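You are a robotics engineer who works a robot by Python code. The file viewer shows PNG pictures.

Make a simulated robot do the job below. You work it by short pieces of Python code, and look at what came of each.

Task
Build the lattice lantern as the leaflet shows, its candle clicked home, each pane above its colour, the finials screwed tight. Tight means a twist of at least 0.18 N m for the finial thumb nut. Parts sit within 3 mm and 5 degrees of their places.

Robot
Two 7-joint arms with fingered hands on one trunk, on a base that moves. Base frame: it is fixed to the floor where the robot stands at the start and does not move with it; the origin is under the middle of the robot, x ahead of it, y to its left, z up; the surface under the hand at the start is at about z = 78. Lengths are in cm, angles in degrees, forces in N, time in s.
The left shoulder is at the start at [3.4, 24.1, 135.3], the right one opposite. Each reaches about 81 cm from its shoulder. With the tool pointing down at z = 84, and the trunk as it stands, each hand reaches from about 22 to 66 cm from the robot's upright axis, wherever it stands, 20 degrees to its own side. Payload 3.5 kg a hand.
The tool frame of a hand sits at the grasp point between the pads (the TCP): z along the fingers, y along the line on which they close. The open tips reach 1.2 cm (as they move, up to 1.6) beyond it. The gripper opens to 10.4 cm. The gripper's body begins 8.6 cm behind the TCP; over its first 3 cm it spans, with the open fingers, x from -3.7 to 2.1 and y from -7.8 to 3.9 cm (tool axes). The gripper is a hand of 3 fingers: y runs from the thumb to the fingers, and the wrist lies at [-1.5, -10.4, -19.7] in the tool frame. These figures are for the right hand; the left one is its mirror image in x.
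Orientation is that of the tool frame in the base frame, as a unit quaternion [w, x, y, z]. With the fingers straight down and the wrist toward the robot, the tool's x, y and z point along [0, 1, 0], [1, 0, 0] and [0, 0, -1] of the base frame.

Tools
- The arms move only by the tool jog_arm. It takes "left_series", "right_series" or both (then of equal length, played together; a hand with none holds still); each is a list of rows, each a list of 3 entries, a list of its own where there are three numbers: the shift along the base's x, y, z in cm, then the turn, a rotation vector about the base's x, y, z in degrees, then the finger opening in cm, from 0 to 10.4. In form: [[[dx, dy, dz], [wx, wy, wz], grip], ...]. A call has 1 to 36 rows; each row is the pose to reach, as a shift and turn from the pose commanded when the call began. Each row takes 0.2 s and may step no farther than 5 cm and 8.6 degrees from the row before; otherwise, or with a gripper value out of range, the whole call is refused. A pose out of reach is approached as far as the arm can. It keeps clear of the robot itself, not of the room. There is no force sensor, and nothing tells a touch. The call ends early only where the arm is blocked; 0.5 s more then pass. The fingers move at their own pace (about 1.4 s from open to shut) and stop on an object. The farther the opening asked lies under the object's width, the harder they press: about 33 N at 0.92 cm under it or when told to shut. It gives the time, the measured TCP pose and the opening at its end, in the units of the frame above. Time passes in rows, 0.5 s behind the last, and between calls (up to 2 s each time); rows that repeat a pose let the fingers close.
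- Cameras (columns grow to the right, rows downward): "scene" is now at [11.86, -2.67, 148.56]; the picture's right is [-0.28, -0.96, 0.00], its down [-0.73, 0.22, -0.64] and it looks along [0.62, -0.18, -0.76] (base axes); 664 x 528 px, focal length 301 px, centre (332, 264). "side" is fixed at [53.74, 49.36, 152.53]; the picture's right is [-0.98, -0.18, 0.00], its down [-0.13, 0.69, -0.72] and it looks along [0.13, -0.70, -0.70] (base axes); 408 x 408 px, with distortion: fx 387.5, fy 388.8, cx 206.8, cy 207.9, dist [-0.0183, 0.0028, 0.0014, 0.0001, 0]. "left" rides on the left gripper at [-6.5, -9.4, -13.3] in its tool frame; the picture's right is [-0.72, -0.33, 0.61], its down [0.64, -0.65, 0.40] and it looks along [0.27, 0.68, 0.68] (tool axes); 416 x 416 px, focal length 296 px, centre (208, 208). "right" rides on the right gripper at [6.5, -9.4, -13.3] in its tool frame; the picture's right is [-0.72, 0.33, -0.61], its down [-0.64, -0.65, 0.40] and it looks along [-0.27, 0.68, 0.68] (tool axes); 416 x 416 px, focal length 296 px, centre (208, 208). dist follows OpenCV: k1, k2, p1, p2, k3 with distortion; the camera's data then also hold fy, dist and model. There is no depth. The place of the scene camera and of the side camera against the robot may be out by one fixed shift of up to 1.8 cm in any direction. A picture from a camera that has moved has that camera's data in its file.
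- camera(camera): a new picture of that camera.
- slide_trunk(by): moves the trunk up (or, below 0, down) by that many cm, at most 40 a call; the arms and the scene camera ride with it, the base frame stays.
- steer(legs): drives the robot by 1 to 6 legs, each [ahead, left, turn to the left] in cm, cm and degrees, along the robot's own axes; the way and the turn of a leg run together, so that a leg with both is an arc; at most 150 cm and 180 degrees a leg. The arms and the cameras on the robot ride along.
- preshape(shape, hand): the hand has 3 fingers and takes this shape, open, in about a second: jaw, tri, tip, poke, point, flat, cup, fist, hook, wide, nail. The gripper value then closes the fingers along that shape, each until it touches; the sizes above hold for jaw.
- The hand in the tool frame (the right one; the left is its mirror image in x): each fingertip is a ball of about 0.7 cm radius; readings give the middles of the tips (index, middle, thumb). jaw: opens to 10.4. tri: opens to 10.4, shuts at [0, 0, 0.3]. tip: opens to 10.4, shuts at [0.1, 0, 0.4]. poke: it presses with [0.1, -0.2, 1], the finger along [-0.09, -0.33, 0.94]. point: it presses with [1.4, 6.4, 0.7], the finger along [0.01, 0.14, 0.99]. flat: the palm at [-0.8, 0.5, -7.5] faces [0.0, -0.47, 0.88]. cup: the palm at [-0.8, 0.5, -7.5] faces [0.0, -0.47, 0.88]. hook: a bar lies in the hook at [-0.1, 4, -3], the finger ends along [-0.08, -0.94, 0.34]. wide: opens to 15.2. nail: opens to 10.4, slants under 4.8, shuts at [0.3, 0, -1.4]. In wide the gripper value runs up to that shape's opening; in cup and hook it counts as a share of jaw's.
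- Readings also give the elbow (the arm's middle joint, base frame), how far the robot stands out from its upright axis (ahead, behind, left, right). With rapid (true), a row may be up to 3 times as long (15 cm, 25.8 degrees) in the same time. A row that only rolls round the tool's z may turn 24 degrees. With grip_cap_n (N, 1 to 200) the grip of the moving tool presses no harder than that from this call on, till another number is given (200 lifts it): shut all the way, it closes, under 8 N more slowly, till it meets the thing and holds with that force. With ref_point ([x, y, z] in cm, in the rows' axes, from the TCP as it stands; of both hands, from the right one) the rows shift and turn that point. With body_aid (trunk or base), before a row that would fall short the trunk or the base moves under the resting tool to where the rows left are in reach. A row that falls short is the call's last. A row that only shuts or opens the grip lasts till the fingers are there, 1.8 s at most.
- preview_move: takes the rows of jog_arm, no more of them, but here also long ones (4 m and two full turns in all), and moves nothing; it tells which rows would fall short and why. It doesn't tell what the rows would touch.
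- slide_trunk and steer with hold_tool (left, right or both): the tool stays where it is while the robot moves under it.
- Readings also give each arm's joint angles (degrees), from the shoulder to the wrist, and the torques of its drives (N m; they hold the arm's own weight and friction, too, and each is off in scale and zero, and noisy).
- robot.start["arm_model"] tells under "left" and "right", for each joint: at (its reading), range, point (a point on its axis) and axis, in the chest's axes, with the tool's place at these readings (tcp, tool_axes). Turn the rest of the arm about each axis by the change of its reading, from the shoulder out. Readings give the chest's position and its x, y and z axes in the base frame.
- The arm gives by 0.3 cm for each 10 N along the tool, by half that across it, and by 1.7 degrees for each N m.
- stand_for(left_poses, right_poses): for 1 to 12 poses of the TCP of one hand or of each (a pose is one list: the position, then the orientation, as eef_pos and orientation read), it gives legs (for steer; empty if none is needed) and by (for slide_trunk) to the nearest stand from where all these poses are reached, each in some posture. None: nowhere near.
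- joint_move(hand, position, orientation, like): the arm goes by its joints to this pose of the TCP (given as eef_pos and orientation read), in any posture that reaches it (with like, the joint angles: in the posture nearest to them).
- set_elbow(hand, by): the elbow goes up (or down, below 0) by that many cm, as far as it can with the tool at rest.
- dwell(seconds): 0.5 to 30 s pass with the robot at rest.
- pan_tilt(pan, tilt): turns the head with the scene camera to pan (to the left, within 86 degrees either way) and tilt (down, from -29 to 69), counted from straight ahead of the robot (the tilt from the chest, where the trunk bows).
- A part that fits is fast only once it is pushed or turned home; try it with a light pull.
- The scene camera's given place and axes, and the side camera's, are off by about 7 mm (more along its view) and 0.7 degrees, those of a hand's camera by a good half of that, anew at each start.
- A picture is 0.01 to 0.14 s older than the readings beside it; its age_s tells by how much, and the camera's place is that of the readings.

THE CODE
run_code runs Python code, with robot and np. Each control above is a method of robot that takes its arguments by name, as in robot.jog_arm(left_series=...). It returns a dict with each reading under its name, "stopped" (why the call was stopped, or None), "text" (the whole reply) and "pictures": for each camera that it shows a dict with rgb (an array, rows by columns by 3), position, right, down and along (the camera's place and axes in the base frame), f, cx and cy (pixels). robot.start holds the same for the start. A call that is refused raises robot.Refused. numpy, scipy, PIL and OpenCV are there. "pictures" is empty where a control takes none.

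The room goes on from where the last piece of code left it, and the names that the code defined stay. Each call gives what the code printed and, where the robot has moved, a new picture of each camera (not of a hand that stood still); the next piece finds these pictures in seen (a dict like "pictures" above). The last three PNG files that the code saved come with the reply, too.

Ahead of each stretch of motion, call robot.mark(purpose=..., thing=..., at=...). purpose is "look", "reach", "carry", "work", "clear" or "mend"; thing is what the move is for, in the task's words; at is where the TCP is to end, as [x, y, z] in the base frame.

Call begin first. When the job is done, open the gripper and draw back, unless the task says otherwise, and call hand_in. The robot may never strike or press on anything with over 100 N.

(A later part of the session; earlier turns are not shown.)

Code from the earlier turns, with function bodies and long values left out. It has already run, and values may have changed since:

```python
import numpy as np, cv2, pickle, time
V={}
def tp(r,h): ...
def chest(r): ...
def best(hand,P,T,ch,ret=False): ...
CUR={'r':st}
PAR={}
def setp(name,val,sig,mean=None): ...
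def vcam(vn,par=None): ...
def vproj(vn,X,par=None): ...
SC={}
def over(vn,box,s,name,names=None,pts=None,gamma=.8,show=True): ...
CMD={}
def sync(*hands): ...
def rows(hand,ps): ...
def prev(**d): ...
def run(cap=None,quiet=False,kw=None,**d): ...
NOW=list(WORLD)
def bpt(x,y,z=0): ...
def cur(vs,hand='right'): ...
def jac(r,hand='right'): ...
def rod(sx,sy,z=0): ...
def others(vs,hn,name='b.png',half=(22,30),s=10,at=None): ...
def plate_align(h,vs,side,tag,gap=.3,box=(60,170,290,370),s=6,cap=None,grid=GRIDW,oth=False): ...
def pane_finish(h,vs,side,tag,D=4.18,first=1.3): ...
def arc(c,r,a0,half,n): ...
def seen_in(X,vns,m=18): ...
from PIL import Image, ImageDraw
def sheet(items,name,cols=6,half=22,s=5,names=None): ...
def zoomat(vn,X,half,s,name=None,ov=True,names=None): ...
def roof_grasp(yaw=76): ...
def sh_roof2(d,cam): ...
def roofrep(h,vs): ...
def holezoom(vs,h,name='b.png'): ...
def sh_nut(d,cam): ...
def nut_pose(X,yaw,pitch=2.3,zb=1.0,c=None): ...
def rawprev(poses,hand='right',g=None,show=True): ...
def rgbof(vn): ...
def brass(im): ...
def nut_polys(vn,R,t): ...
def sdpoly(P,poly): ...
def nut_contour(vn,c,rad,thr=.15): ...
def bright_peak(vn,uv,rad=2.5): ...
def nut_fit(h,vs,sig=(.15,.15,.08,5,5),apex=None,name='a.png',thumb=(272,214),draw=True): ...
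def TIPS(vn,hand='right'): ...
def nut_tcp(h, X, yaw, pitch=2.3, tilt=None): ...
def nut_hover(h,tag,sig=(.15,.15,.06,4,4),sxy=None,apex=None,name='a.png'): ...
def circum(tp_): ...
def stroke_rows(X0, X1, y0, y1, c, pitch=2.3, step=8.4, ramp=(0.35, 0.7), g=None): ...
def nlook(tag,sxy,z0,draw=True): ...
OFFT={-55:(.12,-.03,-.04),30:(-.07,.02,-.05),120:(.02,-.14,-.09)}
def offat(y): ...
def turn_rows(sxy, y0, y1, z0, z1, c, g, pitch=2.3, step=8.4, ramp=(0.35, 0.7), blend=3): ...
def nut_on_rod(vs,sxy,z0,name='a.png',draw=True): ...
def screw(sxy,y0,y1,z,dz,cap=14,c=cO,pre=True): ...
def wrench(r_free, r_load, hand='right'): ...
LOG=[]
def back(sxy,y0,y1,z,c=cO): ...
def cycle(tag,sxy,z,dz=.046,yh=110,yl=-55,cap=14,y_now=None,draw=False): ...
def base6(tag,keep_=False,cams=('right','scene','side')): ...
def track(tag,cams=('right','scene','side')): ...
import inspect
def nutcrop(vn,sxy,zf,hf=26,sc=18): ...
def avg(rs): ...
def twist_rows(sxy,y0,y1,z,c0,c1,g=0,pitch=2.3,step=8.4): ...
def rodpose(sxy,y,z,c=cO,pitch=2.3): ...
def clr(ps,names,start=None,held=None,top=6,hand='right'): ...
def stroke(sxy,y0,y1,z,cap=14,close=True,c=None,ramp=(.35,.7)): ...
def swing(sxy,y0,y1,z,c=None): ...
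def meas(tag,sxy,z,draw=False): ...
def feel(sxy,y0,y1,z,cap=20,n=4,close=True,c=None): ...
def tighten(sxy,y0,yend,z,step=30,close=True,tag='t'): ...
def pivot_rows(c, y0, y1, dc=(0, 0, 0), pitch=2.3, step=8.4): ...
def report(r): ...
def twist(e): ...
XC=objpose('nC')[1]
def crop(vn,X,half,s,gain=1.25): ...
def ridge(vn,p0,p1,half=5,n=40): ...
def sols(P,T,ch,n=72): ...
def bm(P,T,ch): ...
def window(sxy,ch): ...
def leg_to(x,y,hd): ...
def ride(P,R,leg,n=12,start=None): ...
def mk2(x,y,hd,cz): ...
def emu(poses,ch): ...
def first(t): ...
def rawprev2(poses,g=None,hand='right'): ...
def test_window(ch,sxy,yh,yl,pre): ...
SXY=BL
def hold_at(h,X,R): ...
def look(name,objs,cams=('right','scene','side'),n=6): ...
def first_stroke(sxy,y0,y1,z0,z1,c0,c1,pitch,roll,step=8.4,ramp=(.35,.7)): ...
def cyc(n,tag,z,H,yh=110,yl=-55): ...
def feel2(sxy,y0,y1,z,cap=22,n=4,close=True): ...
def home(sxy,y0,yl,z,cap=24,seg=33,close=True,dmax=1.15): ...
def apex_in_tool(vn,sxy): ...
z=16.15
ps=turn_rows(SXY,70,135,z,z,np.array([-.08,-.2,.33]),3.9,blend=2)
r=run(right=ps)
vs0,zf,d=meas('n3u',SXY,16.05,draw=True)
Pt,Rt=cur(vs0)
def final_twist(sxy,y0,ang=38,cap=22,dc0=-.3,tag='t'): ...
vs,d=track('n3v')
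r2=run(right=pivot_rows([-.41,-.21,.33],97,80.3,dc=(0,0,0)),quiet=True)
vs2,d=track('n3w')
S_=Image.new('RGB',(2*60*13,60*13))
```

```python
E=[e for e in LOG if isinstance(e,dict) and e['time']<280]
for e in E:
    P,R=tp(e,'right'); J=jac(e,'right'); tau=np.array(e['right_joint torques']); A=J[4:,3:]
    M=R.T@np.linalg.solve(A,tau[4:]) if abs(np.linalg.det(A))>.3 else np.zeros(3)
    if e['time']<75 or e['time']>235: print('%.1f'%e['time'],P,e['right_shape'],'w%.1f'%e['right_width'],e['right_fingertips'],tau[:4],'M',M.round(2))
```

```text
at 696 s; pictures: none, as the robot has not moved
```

```python
E=[e for e in LOG if isinstance(e,dict)]; print(len(E),E[0]['time'])
for e in E:
    if e['right_width']<2.6:
        P,R=tp(e,'right'); J=jac(e,'right'); tau=np.array(e['right_joint torques']); w=1/np.array([.6,.6,.45,.4,.1,.1,.04]); A=J[4:,3:]
        M=R.T@np.linalg.solve(A,tau[4:])-[-.65,-.01,-.175] if abs(np.linalg.det(A))>.45 else np.zeros(3)*np.nan
        c,rr=circum(e['right_fingertips'])
        print('%.1f'%e['time'],'w%.2f r%.2f'%(e['right_width'],rr),c.round(2),e['right_fingertips'],'M',M.round(2))
```

```text
.7 w1.65 r1.73 [-0.31 -0.28] [[0.59, 1.19, 0.41], [-1.05, 1.28, 0.47], [-0.03, -1.99, 0.22]] M [ 0.24 -1.21  0.67]
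339.5 w1.93 r1.78 [-0.3  -0.26] [[0.59, 1.28, 0.28], [-1.11, 1.32, 0.36], [0.0, -2.02, 0.19]] M [ 0.26 -0.24  0.12]
344.3 w1.83 r1.75 [-0.2  -0.28] [[0.59, 1.28, 0.28], [-1.16, 1.18, 0.39], [0.02, -2.01, 0.25]] M [-0.52 -0.55  0.4 ]
352.0 w1.78 r1.77 [-0.29 -0.24] [[0.6, 1.29, 0.38], [-1.19, 1.29, 0.45], [-0.03, -1.99, 0.32]] M [ 0.28  0.01 -0.04]
356.7 w1.57 r1.75 [-0.43 -0.28] [[0.51, 1.2, 0.33], [-1.07, 1.35, 0.45], [0.14, -1.94, 0.25]] M [ 0.05 -1.26  0.74]
364.3 w1.84 r1.81 [-0.3  -0.26] [[0.66, 1.28, 0.34], [-1.1, 1.37, 0.39], [-0.04, -2.05, 0.23]] M [ 0.28 -0.07 -0.03]
369.2 w1.72 r1.77 [-0.41 -0.26] [[0.61, 1.19, 0.39], [-1.1, 1.37, 0.39], [-0.1, -2.0, 0.31]] M [ 0.05 -0.31  0.25]
377.0 w1.82 r1.74 [-0.29 -0.26] [[0.62, 1.22, 0.42], [-1.13, 1.26, 0.38], [0.01, -1.98, 0.29]] M [ 0.07 -0.09  0.01]
381.9 w1.22 r1.73 [-0.7  -0.32] [[0.64, 0.78, 0.27], [-1.08, 1.37, 0.37], [0.28, -1.75, 0.28]] M [-0.21 -1.58  0.87]
387.6 w1.69 r1.73 [-0.22 -0.21] [[0.62, 1.3, 0.38], [-1.04, 1.31, 0.38], [0.07, -1.92, 0.32]] M [nan nan nan]
388.9 w1.42 r1.72 [-0.31 -0.22] [[0.64, 1.21, 0.44], [-1.15, 1.28, 0.38], [-0.52, -1.93, 0.21]] M [ 0.06 -1.29  0.86]
389.4 w1.40 r1.66 [-0.33 -0.16] [[0.65, 1.18, 0.36], [-1.15, 1.28, 0.38], [-0.48, -1.81, 0.25]] M [ 0.24 -1.11  0.71]
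389.9 w1.39 r1.69 [-0.33 -0.2 ] [[0.65, 1.18, 0.36], [-1.15, 1.28, 0.38], [-0.23, -1.89, 0.23]] M [ 0.23 -1.    0.7 ]
393.2 w1.67 r1.63 [-0.25 -0.07] [[0.76, 1.21, 0.27], [-1.03, 1.36, 0.42], [0.01, -1.67, 0.21]] M [-0.4  -0.54  0.3 ]
394.6 w1.22 r1.67 [-0.72 -0.09] [[0.54, 1.0, 0.27], [-1.16, 1.52, 0.39], [-0.79, -1.76, 0.17]] M [-0.29 -1.94  1.41]
403.5 w1.91 r1.81 [-0.06  0.1 ] [[0.67, 1.76, 0.36], [-1.17, 1.53, 0.44], [-0.06, -1.71, 0.25]] M [ 0.09 -0.02 -0.01]
406.2 w1.83 r1.78 [-0.14 -0.01] [[0.54, 1.63, 0.29], [-1.13, 1.46, 0.37], [0.04, -1.78, 0.37]] M [ 0.17  0.09 -0.02]
407.0 w1.83 r1.78 [-0.14 -0.01] [[0.54, 1.63, 0.29], [-1.13, 1.46, 0.37], [0.04, -1.78, 0.37]] M [ 0.1  -0.07  0.01]
408.0 w1.83 r1.78 [-0.14 -0.01] [[0.54, 1.63, 0.29], [-1.13, 1.46, 0.37], [0.04, -1.78, 0.37]] M [-0.03  0.   -0.02]
412.8 w1.68 r1.69 [-0.14 -0.1 ] [[0.59, 1.42, 0.42], [-1.18, 1.23, 0.44], [0.04, -1.78, 0.37]] M [-0.19  0.25 -0.17]
425.7 w1.57 r1.74 [-0.27 -0.37] [[0.73, 1.05, 0.33], [-1.1, 1.16, 0.37], [0.09, -2.07, 0.23]] M [ 0.1  -1.13  0.59]
437.4 w1.42 r1.73 [-0.39 -0.31] [[0.66, 1.07, 0.34], [-1.07, 1.28, 0.41], [0.16, -1.96, 0.29]] M [-0.45 -0.78  0.52]
449.9 w1.78 r1.68 [-0.35 -0.3 ] [[0.61, 1.09, 0.32], [-0.99, 1.26, 0.35], [0.06, -1.93, 0.26]] M [-0.6  -0.94  0.59]
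462.9 w1.53 r1.70 [-0.44 -0.28] [[0.68, 1.0, 0.37], [-1.13, 1.28, 0.41], [0.09, -1.9, 0.32]] M [ 0.17 -1.59  0.88]
475.0 w1.61 r1.76 [-0.35 -0.26] [[0.63, 1.2, 0.41], [-1.09, 1.33, 0.47], [0.02, -1.98, 0.4]] M [-0.02 -1.7   0.95]
486.2 w1.77 r1.71 [-0.19 -0.23] [[0.59, 1.29, 0.3], [-1.13, 1.2, 0.42], [-0.05, -1.93, 0.36]] M [-0.5  -0.98  0.58]
498.6 w1.60 r1.71 [-0.34 -0.29] [[0.71, 1.06, 0.45], [-1.12, 1.23, 0.39], [0.05, -1.95, 0.21]] M [ 0.03 -1.29  0.72]
507.8 w1.45 r1.68 [-0.08 -0.18] [[0.72, 1.29, 0.4], [-1.1, 1.15, 0.39], [-0.05, -1.86, 0.23]] M [ 0.8  -0.27  0.15]
509.4 w1.48 r1.71 [-0.14 -0.26] [[0.49, 1.33, 0.3], [-1.1, 1.15, 0.39], [0.06, -1.96, 0.28]] M [ 0.51 -0.71  0.38]
511.0 w1.48 r1.74 [-0.17 -0.33] [[0.71, 1.18, 0.42], [-1.1, 1.15, 0.39], [0.01, -2.06, 0.27]] M [-0.18 -0.83  0.49]
512.6 w1.52 r1.67 [-0.19 -0.31] [[0.55, 1.18, 0.43], [-1.1, 1.08, 0.36], [-0.22, -1.98, 0.3]] M [-0.63 -0.63  0.52]
518.5 w1.73 r1.61 [ 0.05 -0.07] [[0.48, 1.48, 0.16], [-1.06, 1.1, 0.4], [0.06, -1.68, 0.16]] M [-0.38  0.2   0.03]
519.6 w1.62 r1.63 [ 0.03 -0.06] [[0.47, 1.51, 0.22], [-1.14, 1.07, 0.33], [0.06, -1.68, 0.16]] M [-0.46  0.45 -0.17]
520.7 w1.48 r1.66 [ 0.13 -0.14] [[0.82, 1.37, 0.19], [-1.07, 1.01, 0.29], [-0.45, -1.7, 0.14]] M [-0.73  0.49 -0.06]
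521.7 w0.79 r1.37 [0.17 0.3 ] [[0.97, 1.41, 0.33], [-1.19, 0.12, 0.03], [-0.35, -0.97, 0.01]] M [-1.08  1.73 -0.78]
527.5 w1.13 r1.69 [-0.38 -0.18] [[0.77, 1.06, 0.41], [-1.27, 1.26, 0.43], [0.08, -1.8, 0.27]] M [ 0.47 -0.62  0.25]
528.8 w0.98 r1.59 [-0.74 -0.13] [[0.58, 0.75, 0.32], [-1.09, 1.42, 0.45], [-0.79, -1.72, 0.1]] M [ 0.01 -1.55  1.  ]
532.8 w1.13 r1.52 [-0.11 -0.24] [[0.32, 1.22, 0.38], [-1.2, 0.82, 0.37], [-0.27, -1.76, 0.13]] M [ 0.23  0.62 -0.36]
534.1 w1.00 r1.52 [-0.38 -0.37] [[0.58, 0.81, 0.35], [-1.2, 0.91, 0.43], [-1.23, -1.63, 0.12]] M [0.14 0.01 0.24]
534.8 w1.01 r1.55 [ 0.1  -0.51] [[0.55, 0.97, 0.36], [-0.77, 0.77, 0.36], [-0.71, -1.83, 0.17]] M [ 0.89  2.26 -1.18]
548.4 w1.71 r1.73 [-0.25  0.09] [[0.71, 1.54, 0.39], [-1.11, 1.6, 0.39], [-0.06, -1.63, 0.28]] M [-0.05  0.05 -0.01]
549.4 w1.71 r1.73 [-0.25  0.09] [[0.71, 1.54, 0.39], [-1.11, 1.6, 0.39], [-0.06, -1.63, 0.28]] M [-0.2   0.08 -0.08]
554.8 w1.65 r1.72 [-0.37 -0.01] [[0.61, 1.4, 0.37], [-1.08, 1.55, 0.36], [0.02, -1.69, 0.27]] M [-0.54 -0.02 -0.12]
556.0 w1.69 r1.73 [-0.37 -0.02] [[0.61, 1.4, 0.37], [-1.08, 1.55, 0.36], [-0.17, -1.74, 0.24]] M [-0.1   0.09 -0.09]
558.3 w1.66 r1.72 [-0.39 -0.03] [[0.57, 1.4, 0.48], [-1.08, 1.55, 0.36], [-0.17, -1.74, 0.24]] M [ 0.03  0.05 -0.03]
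560.7 w1.65 r1.72 [-0.39 -0.03] [[0.57, 1.4, 0.48], [-1.08, 1.55, 0.36], [-0.05, -1.71, 0.33]] M [-0.02  0.11 -0.08]
562.0 w1.63 r1.74 [-0.45 -0.01] [[0.57, 1.4, 0.48], [-1.11, 1.6, 0.33], [-0.05, -1.71, 0.33]] M [-0.05  0.06 -0.04]
566.7 w1.70 r1.67 [-0.37 -0.07] [[0.57, 1.31, 0.27], [-1.09, 1.44, 0.24], [-0.05, -1.71, 0.33]] M [ 0.12 -0.46  0.35]
579.2 w1.51 r1.69 [-0.18 -0.3 ] [[0.71, 1.13, 0.39], [-1.09, 1.12, 0.34], [0.0, -1.98, 0.15]] M [ 1.02 -0.38  0.17]
591.4 w1.50 r1.72 [-0.13 -0.32] [[0.64, 1.22, 0.36], [-1.07, 1.12, 0.41], [-0.1, -2.04, 0.26]] M [ 0.58  0.1  -0.14]
603.9 w1.67 r1.77 [-0.19 -0.29] [[0.62, 1.29, 0.41], [-1.18, 1.18, 0.33], [0.16, -2.03, 0.36]] M [ 0.63 -0.08  0.07]
616.0 w1.63 r1.78 [-0.14 -0.27] [[0.55, 1.37, 0.44], [-1.13, 1.21, 0.4], [0.01, -2.04, 0.3]] M [ 0.26 -0.47  0.29]
628.4 w1.57 r1.70 [-0.19 -0.35] [[0.67, 1.12, 0.39], [-1.04, 1.13, 0.35], [0.29, -1.98, 0.29]] M [ 0.66 -0.76  0.39]
640.5 w1.35 r1.68 [-0.29 -0.33] [[0.65, 1.06, 0.54], [-1.09, 1.14, 0.38], [0.11, -1.96, 0.25]] M [ 0.44 -0.69  0.34]
652.8 w1.45 r1.72 [-0.21 -0.35] [[0.59, 1.17, 0.49], [-1.07, 1.14, 0.4], [-0.01, -2.06, 0.15]] M [ 0.84  0.19 -0.14]
661.5 w1.54 r1.69 [-0.29 -0.24] [[0.65, 1.16, 0.35], [-1.1, 1.24, 0.41], [-0.1, -1.92, 0.2]] M [ 0.35 -0.75  0.42]
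663.1 w1.60 r1.68 [-0.31 -0.25] [[0.66, 1.13, 0.28], [-1.1, 1.24, 0.41], [-0.1, -1.92, 0.2]] M [-0.11 -0.72  0.44]
664.9 w1.54 r1.67 [-0.4  -0.28] [[0.6, 1.06, 0.38], [-1.1, 1.24, 0.41], [-0.1, -1.92, 0.2]] M [-0.21 -0.7   0.38]
666.8 w1.57 r1.67 [-0.41 -0.28] [[0.59, 1.06, 0.35], [-1.1, 1.24, 0.41], [-0.1, -1.92, 0.2]] M [-0.16 -0.97  0.55]
675.7 w1.48 r1.68 [-0.15 -0.25] [[0.68, 1.21, 0.3], [-1.17, 1.08, 0.35], [-0.07, -1.93, 0.2]] M [-0.09 -0.8   0.52]
677.2 w1.36 r1.68 [-0.23 -0.24] [[0.92, 0.98, 0.45], [-1.16, 1.16, 0.31], [-0.47, -1.9, 0.2]] M [nan nan nan]
677.9 w1.37 r1.72 [-0.16 -0.24] [[1.18, 0.84, 0.22], [-1.16, 1.16, 0.31], [-0.31, -1.96, 0.21]] M [nan nan nan]
678.4 w1.44 r1.63 [-0.19 -0.37] [[0.13, 1.23, 0.42], [-1.2, 0.91, 0.33], [0.1, -1.98, 0.21]] M [nan nan nan]
684.2 w1.37 r1.66 [-0.19 -0.29] [[0.95, 0.92, 0.34], [-1.12, 1.09, 0.39], [0.08, -1.93, 0.27]] M [ 0.41 -0.5   0.23]
685.7 w0.08 r0.99 [0.08 0.86] [[0.59, 0.01, 0.29], [-0.91, 0.76, 0.31], [0.23, -0.12, -0.08]] M [nan nan nan]
686.6 w0.02 r2.97 [-2.51 -1.63] [[0.43, -1.17, -0.29], [-0.62, 0.67, 0.51], [-0.21, 0.26, -0.3]] M [nan nan nan]
692.9 w1.51 r1.72 [-0.23 -0.1 ] [[0.77, 1.29, 0.41], [-1.22, 1.3, 0.35], [0.03, -1.8, 0.27]] M [ 0.31 -0.11  0.01]
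694.4 w1.30 r1.72 [-0.41 -0.21] [[0.73, 1.07, 0.38], [-1.22, 1.3, 0.35], [-0.86, -1.87, 0.17]] M [-0.82 -0.13  0.27]
695.3 w0.61 r5.31 [-2.48 -4.11] [[0.44, 0.33, 0.19], [-1.06, 1.01, 0.52], [0.75, 0.11, -0.24]] M [ 1.57 -0.81  0.33]
at 696 s; pictures: none, as the robot has not moved
```

```python
vs,d=track('n3x'); vs,d=track('n3y'); Pt,Rt=cur(vs); cn=Rt.T@(rod(*SXY,17.1)-Pt); print('rod in tool',cn.round(2))
others(vs,'RF',half=(75,90),s=5,at=bpt(0,0,9)); _=over(vs[0],(0,100,300,416),3,'a.png')
P0,R0=CMD['right']; sh=R0@[max(0,1.9+cn[0]),0,0]+[0,0,.1]; print(sh)
OFFT.update({-60:(.1,-.05,-.05),-28:(.08,-.05,-.05),34:(.02,-.05,-.02),70:(.05,-.1,-.04)}); z=16.15
sv=CMD['right']; CMD['right']=(P0+sh,R0); p1=turn_rows(SXY,80.3,-28,z,z,np.array([-.2,-.2,.33]),4.0,blend=3); p1[-1]=(p1[-1][0],p1[-1][1],3.3)
CMD['right']=p1[-1][:2]; p2=pivot_rows([-.2,-.2,.33],-28,-61,dc=(-.1,0,0)); CMD['right']=sv
ps=[(P0+sh,R0,0),(P0+sh,R0,0),(P0+sh,R0,4.0)]+p1
clr(p1,[n for n in NOW if n!='base'],start=ps[2],top=4); print(robot.preview_move(right_series=rows('right',ps+p2))['text'][:300])
```

```text
fine right [ 66.17 -35.87  98.71] -cmd [0.15 0.31 0.04] [0.49 0.3  0.27]
  lantern [ 59.08 -39.16 -28.38] shift [ 0.01 -0.01 -0.63] true-cmd [-0.04  0.33  0.03]
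fine right [ 66.17 -35.87  98.71] -cmd [0.15 0.31 0.04] [0.49 0.3  0.27]
  lantern [ 59.08 -39.16 -28.38] shift [-0.  0. -0.] true-cmd [-0.04  0.32  0.03]
rod in tool [-1.09 -0.82  0.44]
[-0.8   0.14  0.1 ]
clear: [('RF', (0.33, 'thumb', 8)), ('ND', (0.42, 'thumb', 3)), ('PB', (1.36, 'thumb', 3)), ('PL', (1.37, 'thumb', 14))]
every row is in reach
right fingertips at the last pose, as now bent (base frame): [[67.6, -37.0, 98.3], [66.7, -38.1, 98.2], [67.9, -36.6, 98.7]]
at 696 s; pictures: scene, side, b.png, a.png
```

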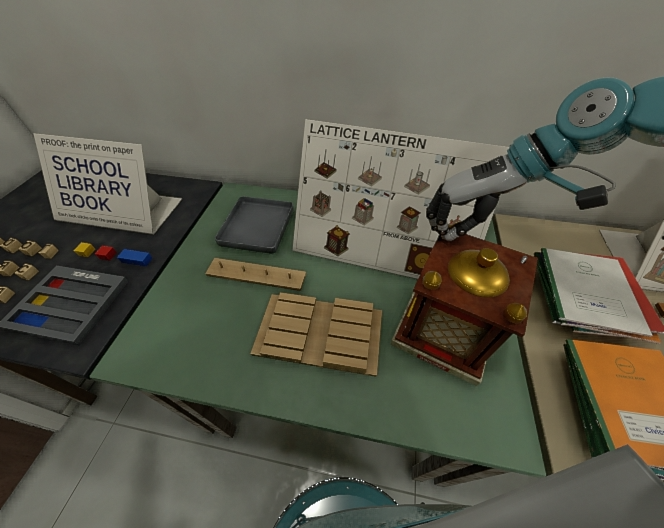

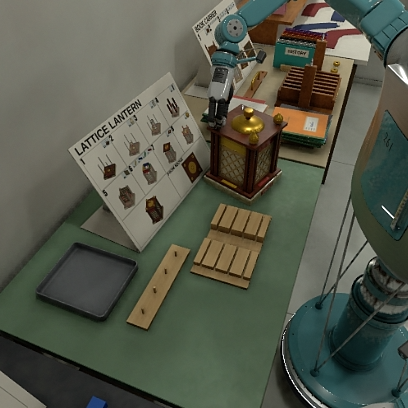

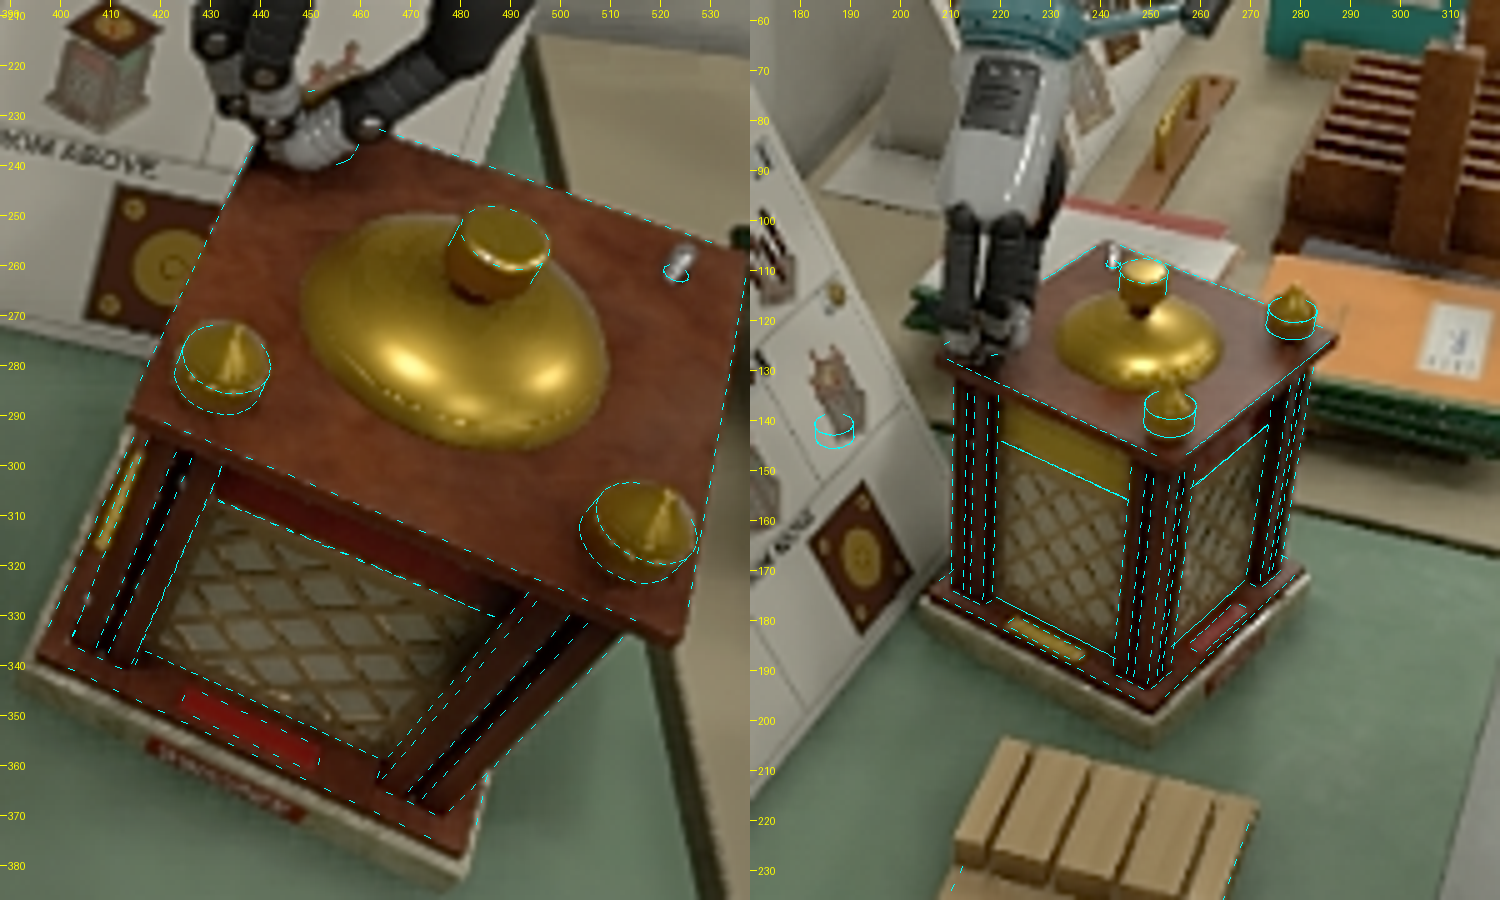

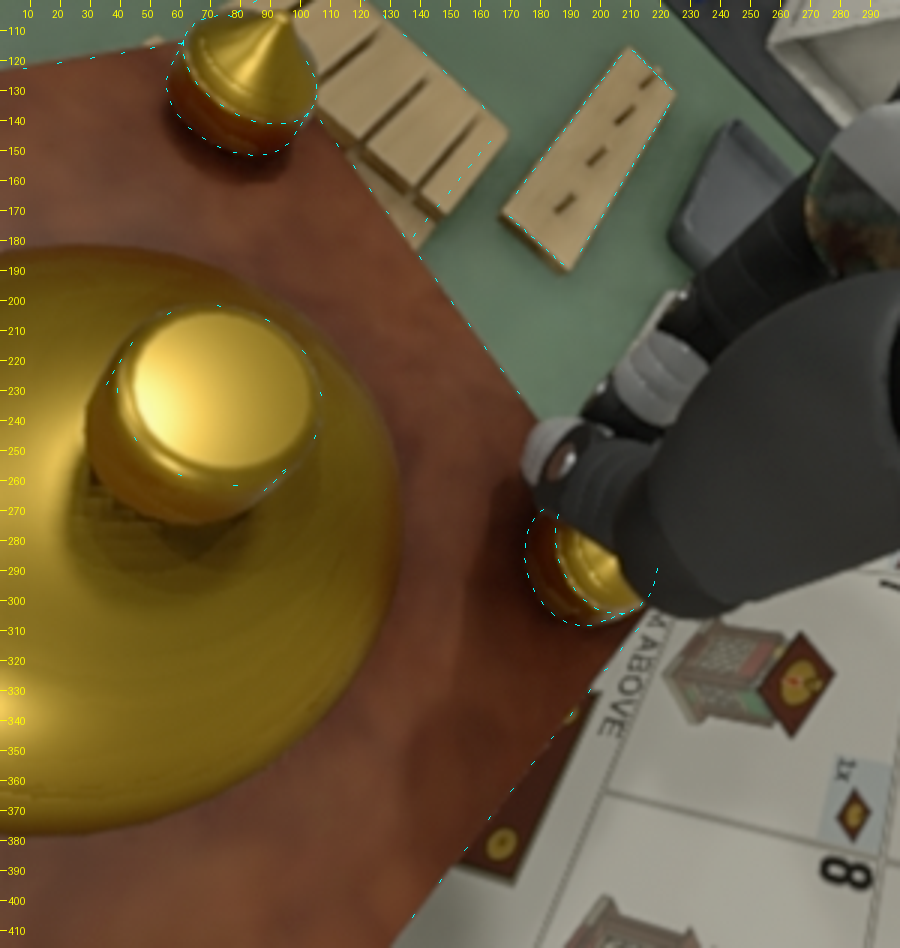

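```python
robot.mark(purpose='mend',thing='finial',at=p1[-1][0].round(1).tolist())
r=run(right=ps); rfree=r; print(np.round(twist(r),2))
vs0,zf,d=meas('n3z',SXY,16.05,draw=True); Pt,Rt=cur(vs0); cn=Rt.T@(rod(*SXY,z+1)-Pt); print('rod in tool',cn.round(2)); print(apex_in_tool(vs0[0],SXY))
t=prev(right=pivot_rows([-.2,-.2,.33],-28,-61,dc=(-.1,0,0)))
```

```text
t=700.9 stopped=None 
 right P=[ 67.17 -36.55  98.58] yaw=-28.01 zaxis=[0.042, -0.012, -0.999] w=3.27 tips=[[0.59, 2.01, 0.31], [-1.11, 2.33, 0.41], [-0.02, -1.99, 0.12]]
  q=[-49.3, 129.8, 41.0, 129.1, 57.3, -80.2, 126.0] tau=[9.92, 3.44, 4.45, -0.24, -0.97, -0.56, -0.21] elbow=[51.38, -56.63, 131.25]
 robot=[15.08, -19.38, 16.2] chest=[18.92, -18.26, 121.76]
  err right [ 0.06  0.13 -0.07] [ 0.39 -0.39  0.02]
[-0.09 -0.16]
fine right [ 67.22 -36.73  98.6 ] -cmd [ 0.11 -0.05 -0.05] [ 0.3  -0.39  0.06]
  lantern [ 59.08 -39.16 -28.38] shift [ 0.03 -0.01 -0.08] true-cmd [ 0.11  0.01 -0.09]
foot over roof 0.101 [84, 11, 14]
rod in tool [-0.26 -0.2   0.28]
(array([213.1, 258.1]), array([-0.28, -0.26,  0.38]))
4 rows: every row is in reach
right fingertips at the last pose, as now bent (base frame): [[68.7, -38.3, 98.3], [67.5, -39.5, 98.2], [66.3, -35.1, 98.2]]
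at 701 s; pictures: scene, right, side, a.png
```

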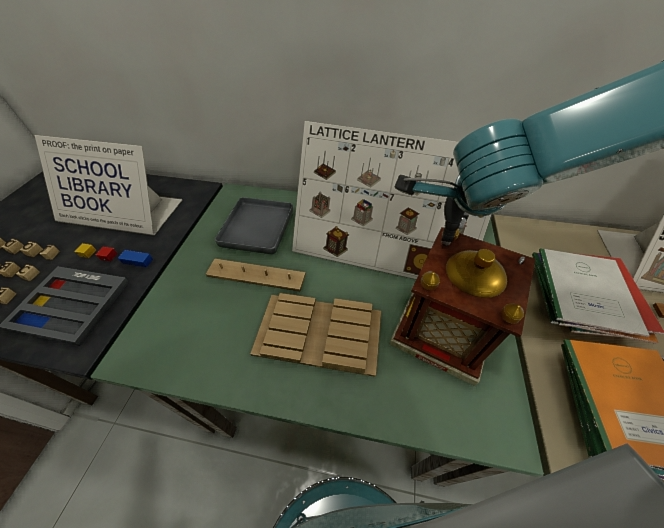

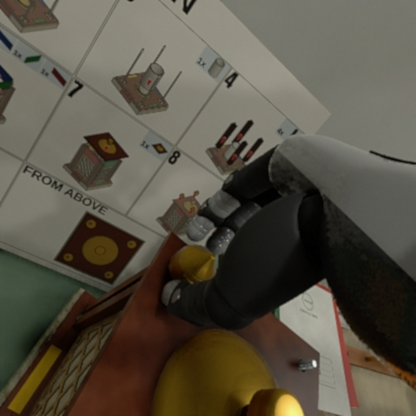

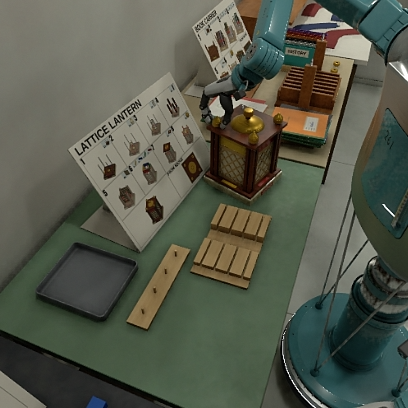

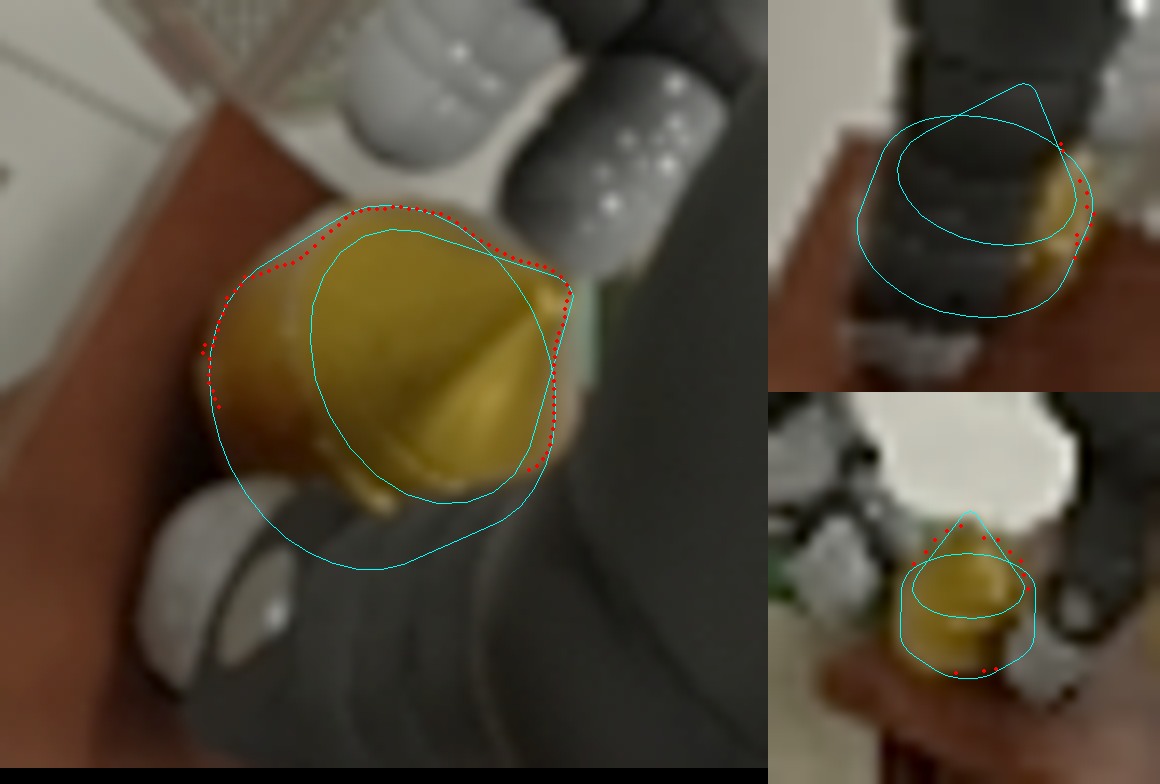

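```python
P0,R0=CMD['right']; P1=P0+R0@[-.11,.05,0]; robot.mark(purpose='work',thing='finial',at=P1.round(1).tolist())
rg=run(right=[(P1,R0,3.0),(P1,R0,0),(P1,R0,0)],cap=200,quiet=True); cx,f,lag=report(rg); T,F=twist(rg); print('  grip twist %.2f side %.1f'%(T,F))
if -.42<cx[0]<-.05 and -5<F<4:
    r1=run(right=pivot_rows([-.2,-.12,.33],-28,-61,dc=(float(np.clip(-.05+.025*F,-.2,.05)),0,0)),quiet=True); cx,f,lag=report(r1); T,F=twist(r1); print('  twist %.2f side %.1f; by thumb lag %.2f'%(T,F,.03-.19*f[2][0]-.01*F),r1['right_joint angles'])
vs,d=track('n3A')
S_=Image.new('RGB',(2*60*13,60*13))
for i,vn in enumerate([vs0[0],vs[0]]): S_.paste(nutcrop(vn,SXY,16.05,30,13),(i*60*13,0))
S_.save('a.png')
```

```text
t 702.5 centre [-0.1  -0.29] [[0.63, 1.22, 0.38], [-1.05, 1.09, 0.43], [0.01, -1.97, 0.37]] lag [0.11 0.08 0.12] 0.17 [8.9, 3.88, 4.68, 0.78, -0.44, -0.29, -0.15] None
  grip twist 0.02 side -0.4
  t 703.8 centre [-0.46 -0.19] [[0.66, 0.83, 0.42], [-1.32, 1.06, 0.4], [-0.43, -1.71, 0.17]] lag [ 0.15 -0.05  0.02] 0.34 [10.08, 1.37, 3.27, 0.09, 0.07, -1.26, -0.11] None
  twist 0.17 side -3.1; by thumb lag 0.14 [-54.9, 140.5, 46.7, 116.6, 77.3, -92.4, 149.0]
fine right [ 67.3  -36.77  98.57] -cmd [ 0.11  0.12 -0.08] [ 0.05 -0.8   0.45]
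  lantern [ 59.08 -39.16 -28.38] shift [ 0.02 -0.   -0.13] true-cmd [ 0.12  0.09 -0.11]
at 704 s; pictures: scene, right, side, a.png
```

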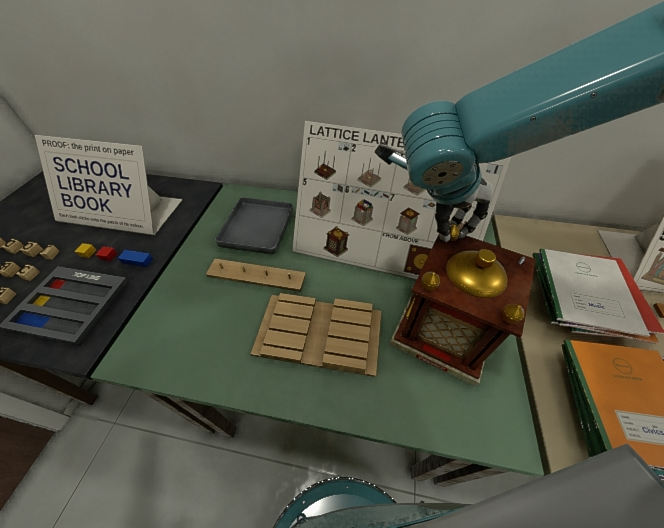

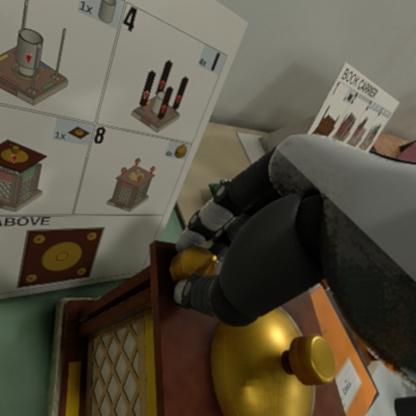

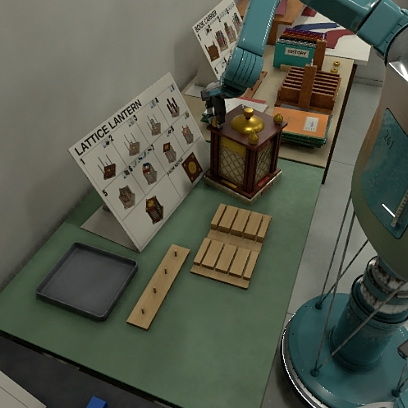

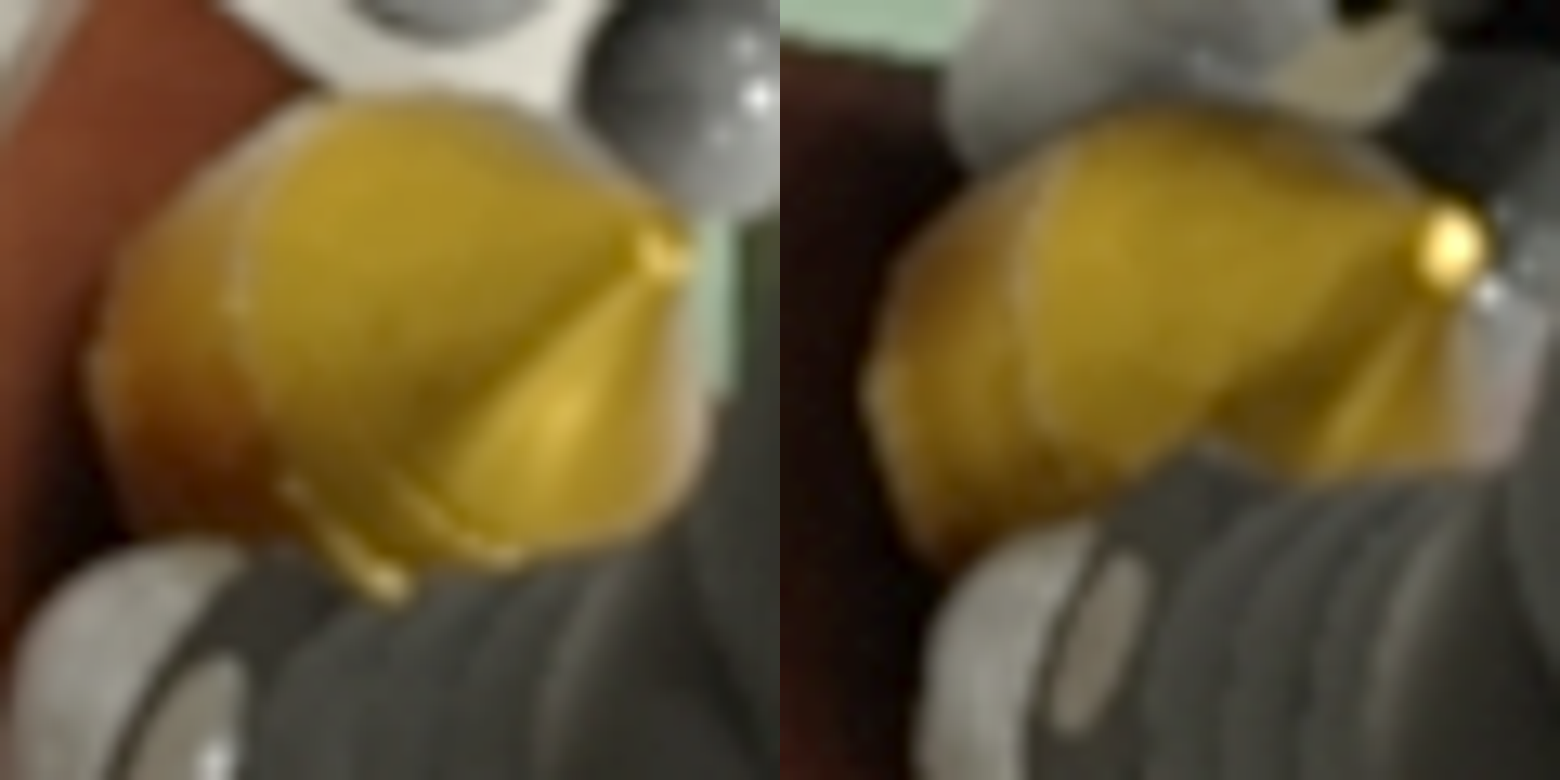

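```python
for ang in (22,18,14):
    p2=pivot_rows([-.45,-.19,.33],-61,-61-ang,dc=(-.08,0,0),step=25)
    print(ang,len(p2),robot.preview_move(right_series=rows('right',p2))['text'][:260])
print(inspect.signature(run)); clr(pivot_rows([-.45,-.19,.33],-61,-83),[n for n in NOW if n not in('base','ND')],top=4)
```

```text
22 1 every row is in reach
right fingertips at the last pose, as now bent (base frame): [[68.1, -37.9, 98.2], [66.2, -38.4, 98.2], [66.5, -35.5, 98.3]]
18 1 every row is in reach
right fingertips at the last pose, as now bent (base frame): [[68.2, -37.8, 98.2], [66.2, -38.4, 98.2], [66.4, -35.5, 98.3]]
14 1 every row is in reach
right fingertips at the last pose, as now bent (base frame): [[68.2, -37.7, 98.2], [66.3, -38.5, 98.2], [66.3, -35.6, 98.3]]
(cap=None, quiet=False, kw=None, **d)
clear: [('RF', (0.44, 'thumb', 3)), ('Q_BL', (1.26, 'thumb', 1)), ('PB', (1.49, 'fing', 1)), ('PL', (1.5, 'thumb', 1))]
at 704 s; pictures: scene, side
```

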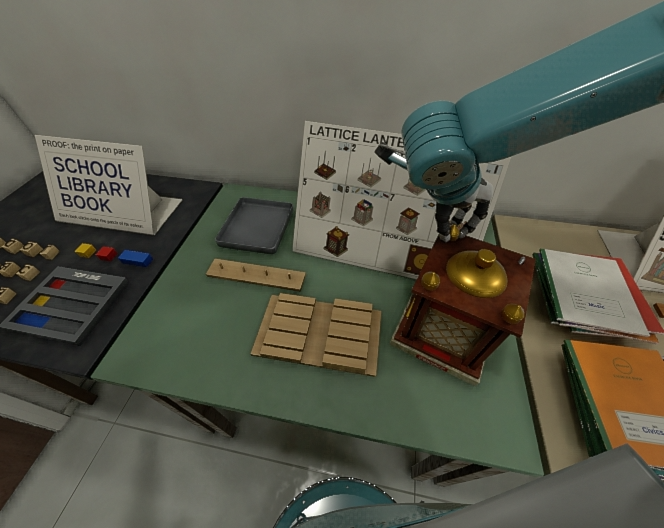

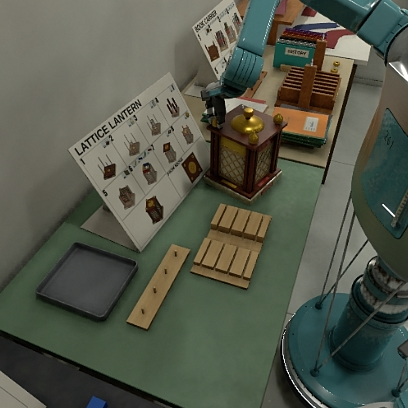

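```python
p2=pivot_rows([-.45,-.19,.33],-61,-83,dc=(-.05,0,0),step=25)
r2=run(right=p2,kw=dict(rapid=True),quiet=True); cx,f,lag=report(r2); T,F=twist(r2); print('  twist %.2f side %.1f; by thumb lag %.2f'%(T,F,.03-.19*f[2][0]-.01*F),r2['right_joint angles'])
if abs(lag)>2: sync('right')
P0,R0=CMD['right']; robot.mark(purpose='clear',thing='finial',at=P0.round(1).tolist())
ro=run(right=[(P0,R0,4.0)],quiet=True); report(ro); print('opened',np.round(twist(ro),2))
vs1,d=track('n3B')
S_=Image.new('RGB',(3*60*9,60*9))
for i,vn in enumerate([vs0[0],vs[0],vs1[0]]): S_.paste(nutcrop(vn,SXY,16.05,30,9),(i*60*9,0))
S_.save('a.png')
```

```text
t 704.5 centre [-0.52 -0.08] [[0.8, 0.79, 0.42], [-1.57, 1.11, 0.44], [-0.77, -1.65, 0.18]] lag [ 0.25 -0.17  0.05] 0.47 [10.57, 0.92, 3.11, -0.03, 0.95, -1.73, -0.01] None
  twist 0.40 side -5.9; by thumb lag 0.23 [-57.7, 144.4, 49.5, 105.9, 90.3, -98.4, 160.9]
  t 706.0 centre [-0.1  -0.03] [[0.58, 2.83, 0.4], [-1.21, 2.69, 0.43], [-0.05, -2.96, 0.25]] lag [ 0.03 -0.09 -0.01] 0.12 [12.46, 1.8, 4.9, -0.36, -0.45, -0.54, -0.16] None
opened [-0.05  0.67]
fine right [ 67.2  -36.99  98.58] -cmd [-0.03  0.08 -0.07] [-0.2  -0.59  0.08]
  lantern [ 59.1  -39.19 -28.72] shift [ 0.02 -0.03 -0.34] true-cmd [-0.01 -0.06 -0.09]
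at 706 s; pictures: scene, right, side, a.png
```

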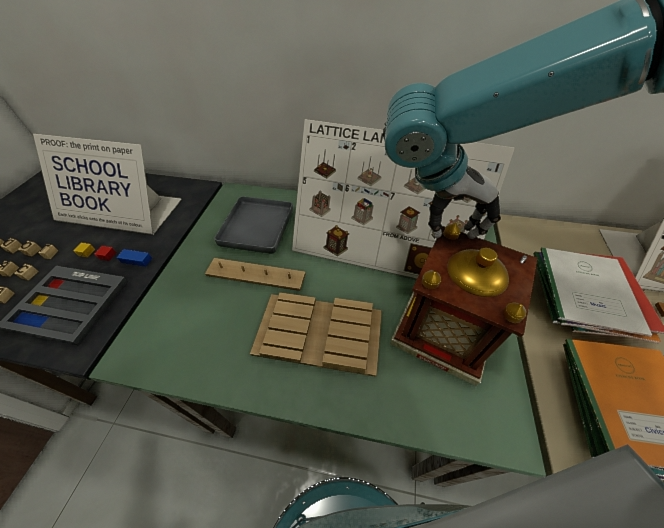

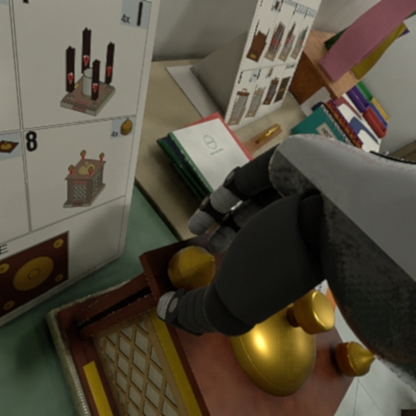

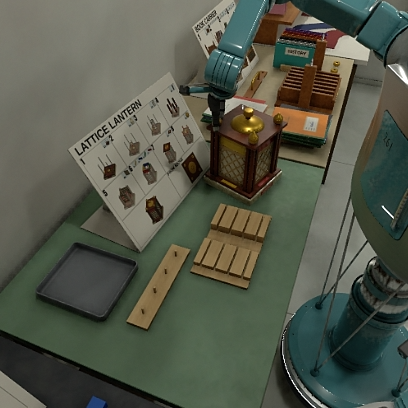

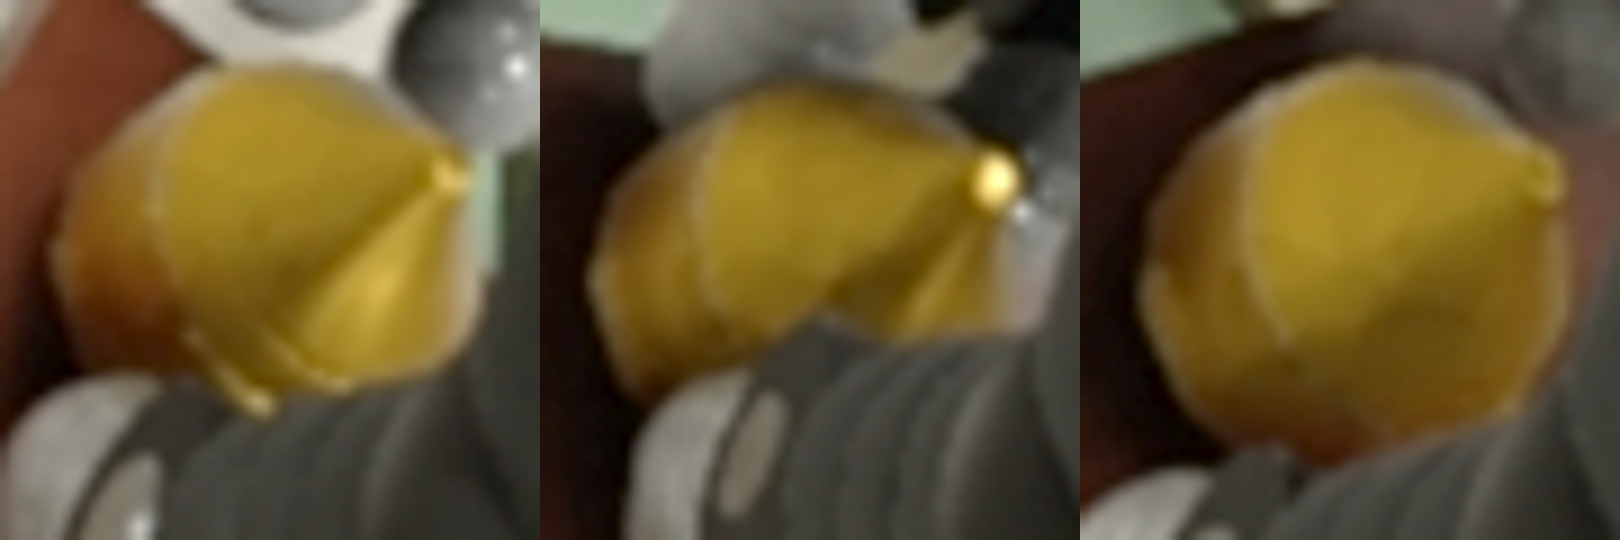

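```python
for v in ('n3p_right','n3o_right'):
    if 'nC' not in SC[v]: SC[v]=SC[v]+['nC']
setp('nC',PAR['nC'].copy(),[.3,.3,1e-4,1e-4,1e-4,1e-4])
S_=Image.new('RGB',(1500,760))
for i,v in enumerate(('n3p_right','n3o_right')): S_.paste(zoomat(v,XC+[0,0,1],25,15,names=['nC']).resize((750,750)),(750*i,0))
S_.save('a.png')
ch=chest(CUR['r'])
for yaw in (0,15,30,45,60):
    Pg,Rg=nut_pose(XC,yaw); m,q=best('right',Pg,Rg,ch,True); print(yaw,round(float(m)),None if q is None else q.round(0),end=' '); clr([(Pg,Rg,3.8)],[n for n in NOW if n!='nC'],start=(Pg+[0,0,4],Rg,3.8),top=5)
print(ch[0]+ch[1]@[2,-24.05,0])
old=[k for k in V if k.endswith('_right') and not k.startswith('n')]
c=[]
for k in old:
    u,v=np.ravel(vproj(k,XC+[0,0,1])); C0=vcam(k)[1]
    if 10<u<406 and 10<v<406 and C0[1]<-40: c.append((k,int(u),int(v),C0.round(0).tolist()))
print(c)
```

```text
Traceback (most recent call last):
  File "code232", line 9, in <module>
    Pg,Rg=nut_pose(XC,yaw); m,q=best('right',Pg,Rg,ch,True); print(yaw,round(float(m)),None if q is None else q.round(0),end=' '); clr([(Pg,Rg,3.8)],[n for n in NOW if n!='nC'],start=(Pg+[0,0,4],Rg,3.8),top=5)
                                ~~~~^^^^^^^^^^^^^^^^^^^^^^^
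  File "code11", line 6, in best
    m=margin(hand,Q); m=np.minimum(m,(Q[:,3]-20)); m=np.minimum(m,Q[:,1]+14); i=m.argmax()
  File "code10", line 26, in margin
    def margin(hand,Q): return np.minimum(Q-RNG[hand][:,0],RNG[hand][:,1]-Q).min(-1)
                                            ~~~^^^^^^
IndexError: only integers, slices (`:`), ellipsis (`...`), numpy.newaxis (`None`) and integer or boolean arrays are valid indices
at 706 s; pictures: a.png
```

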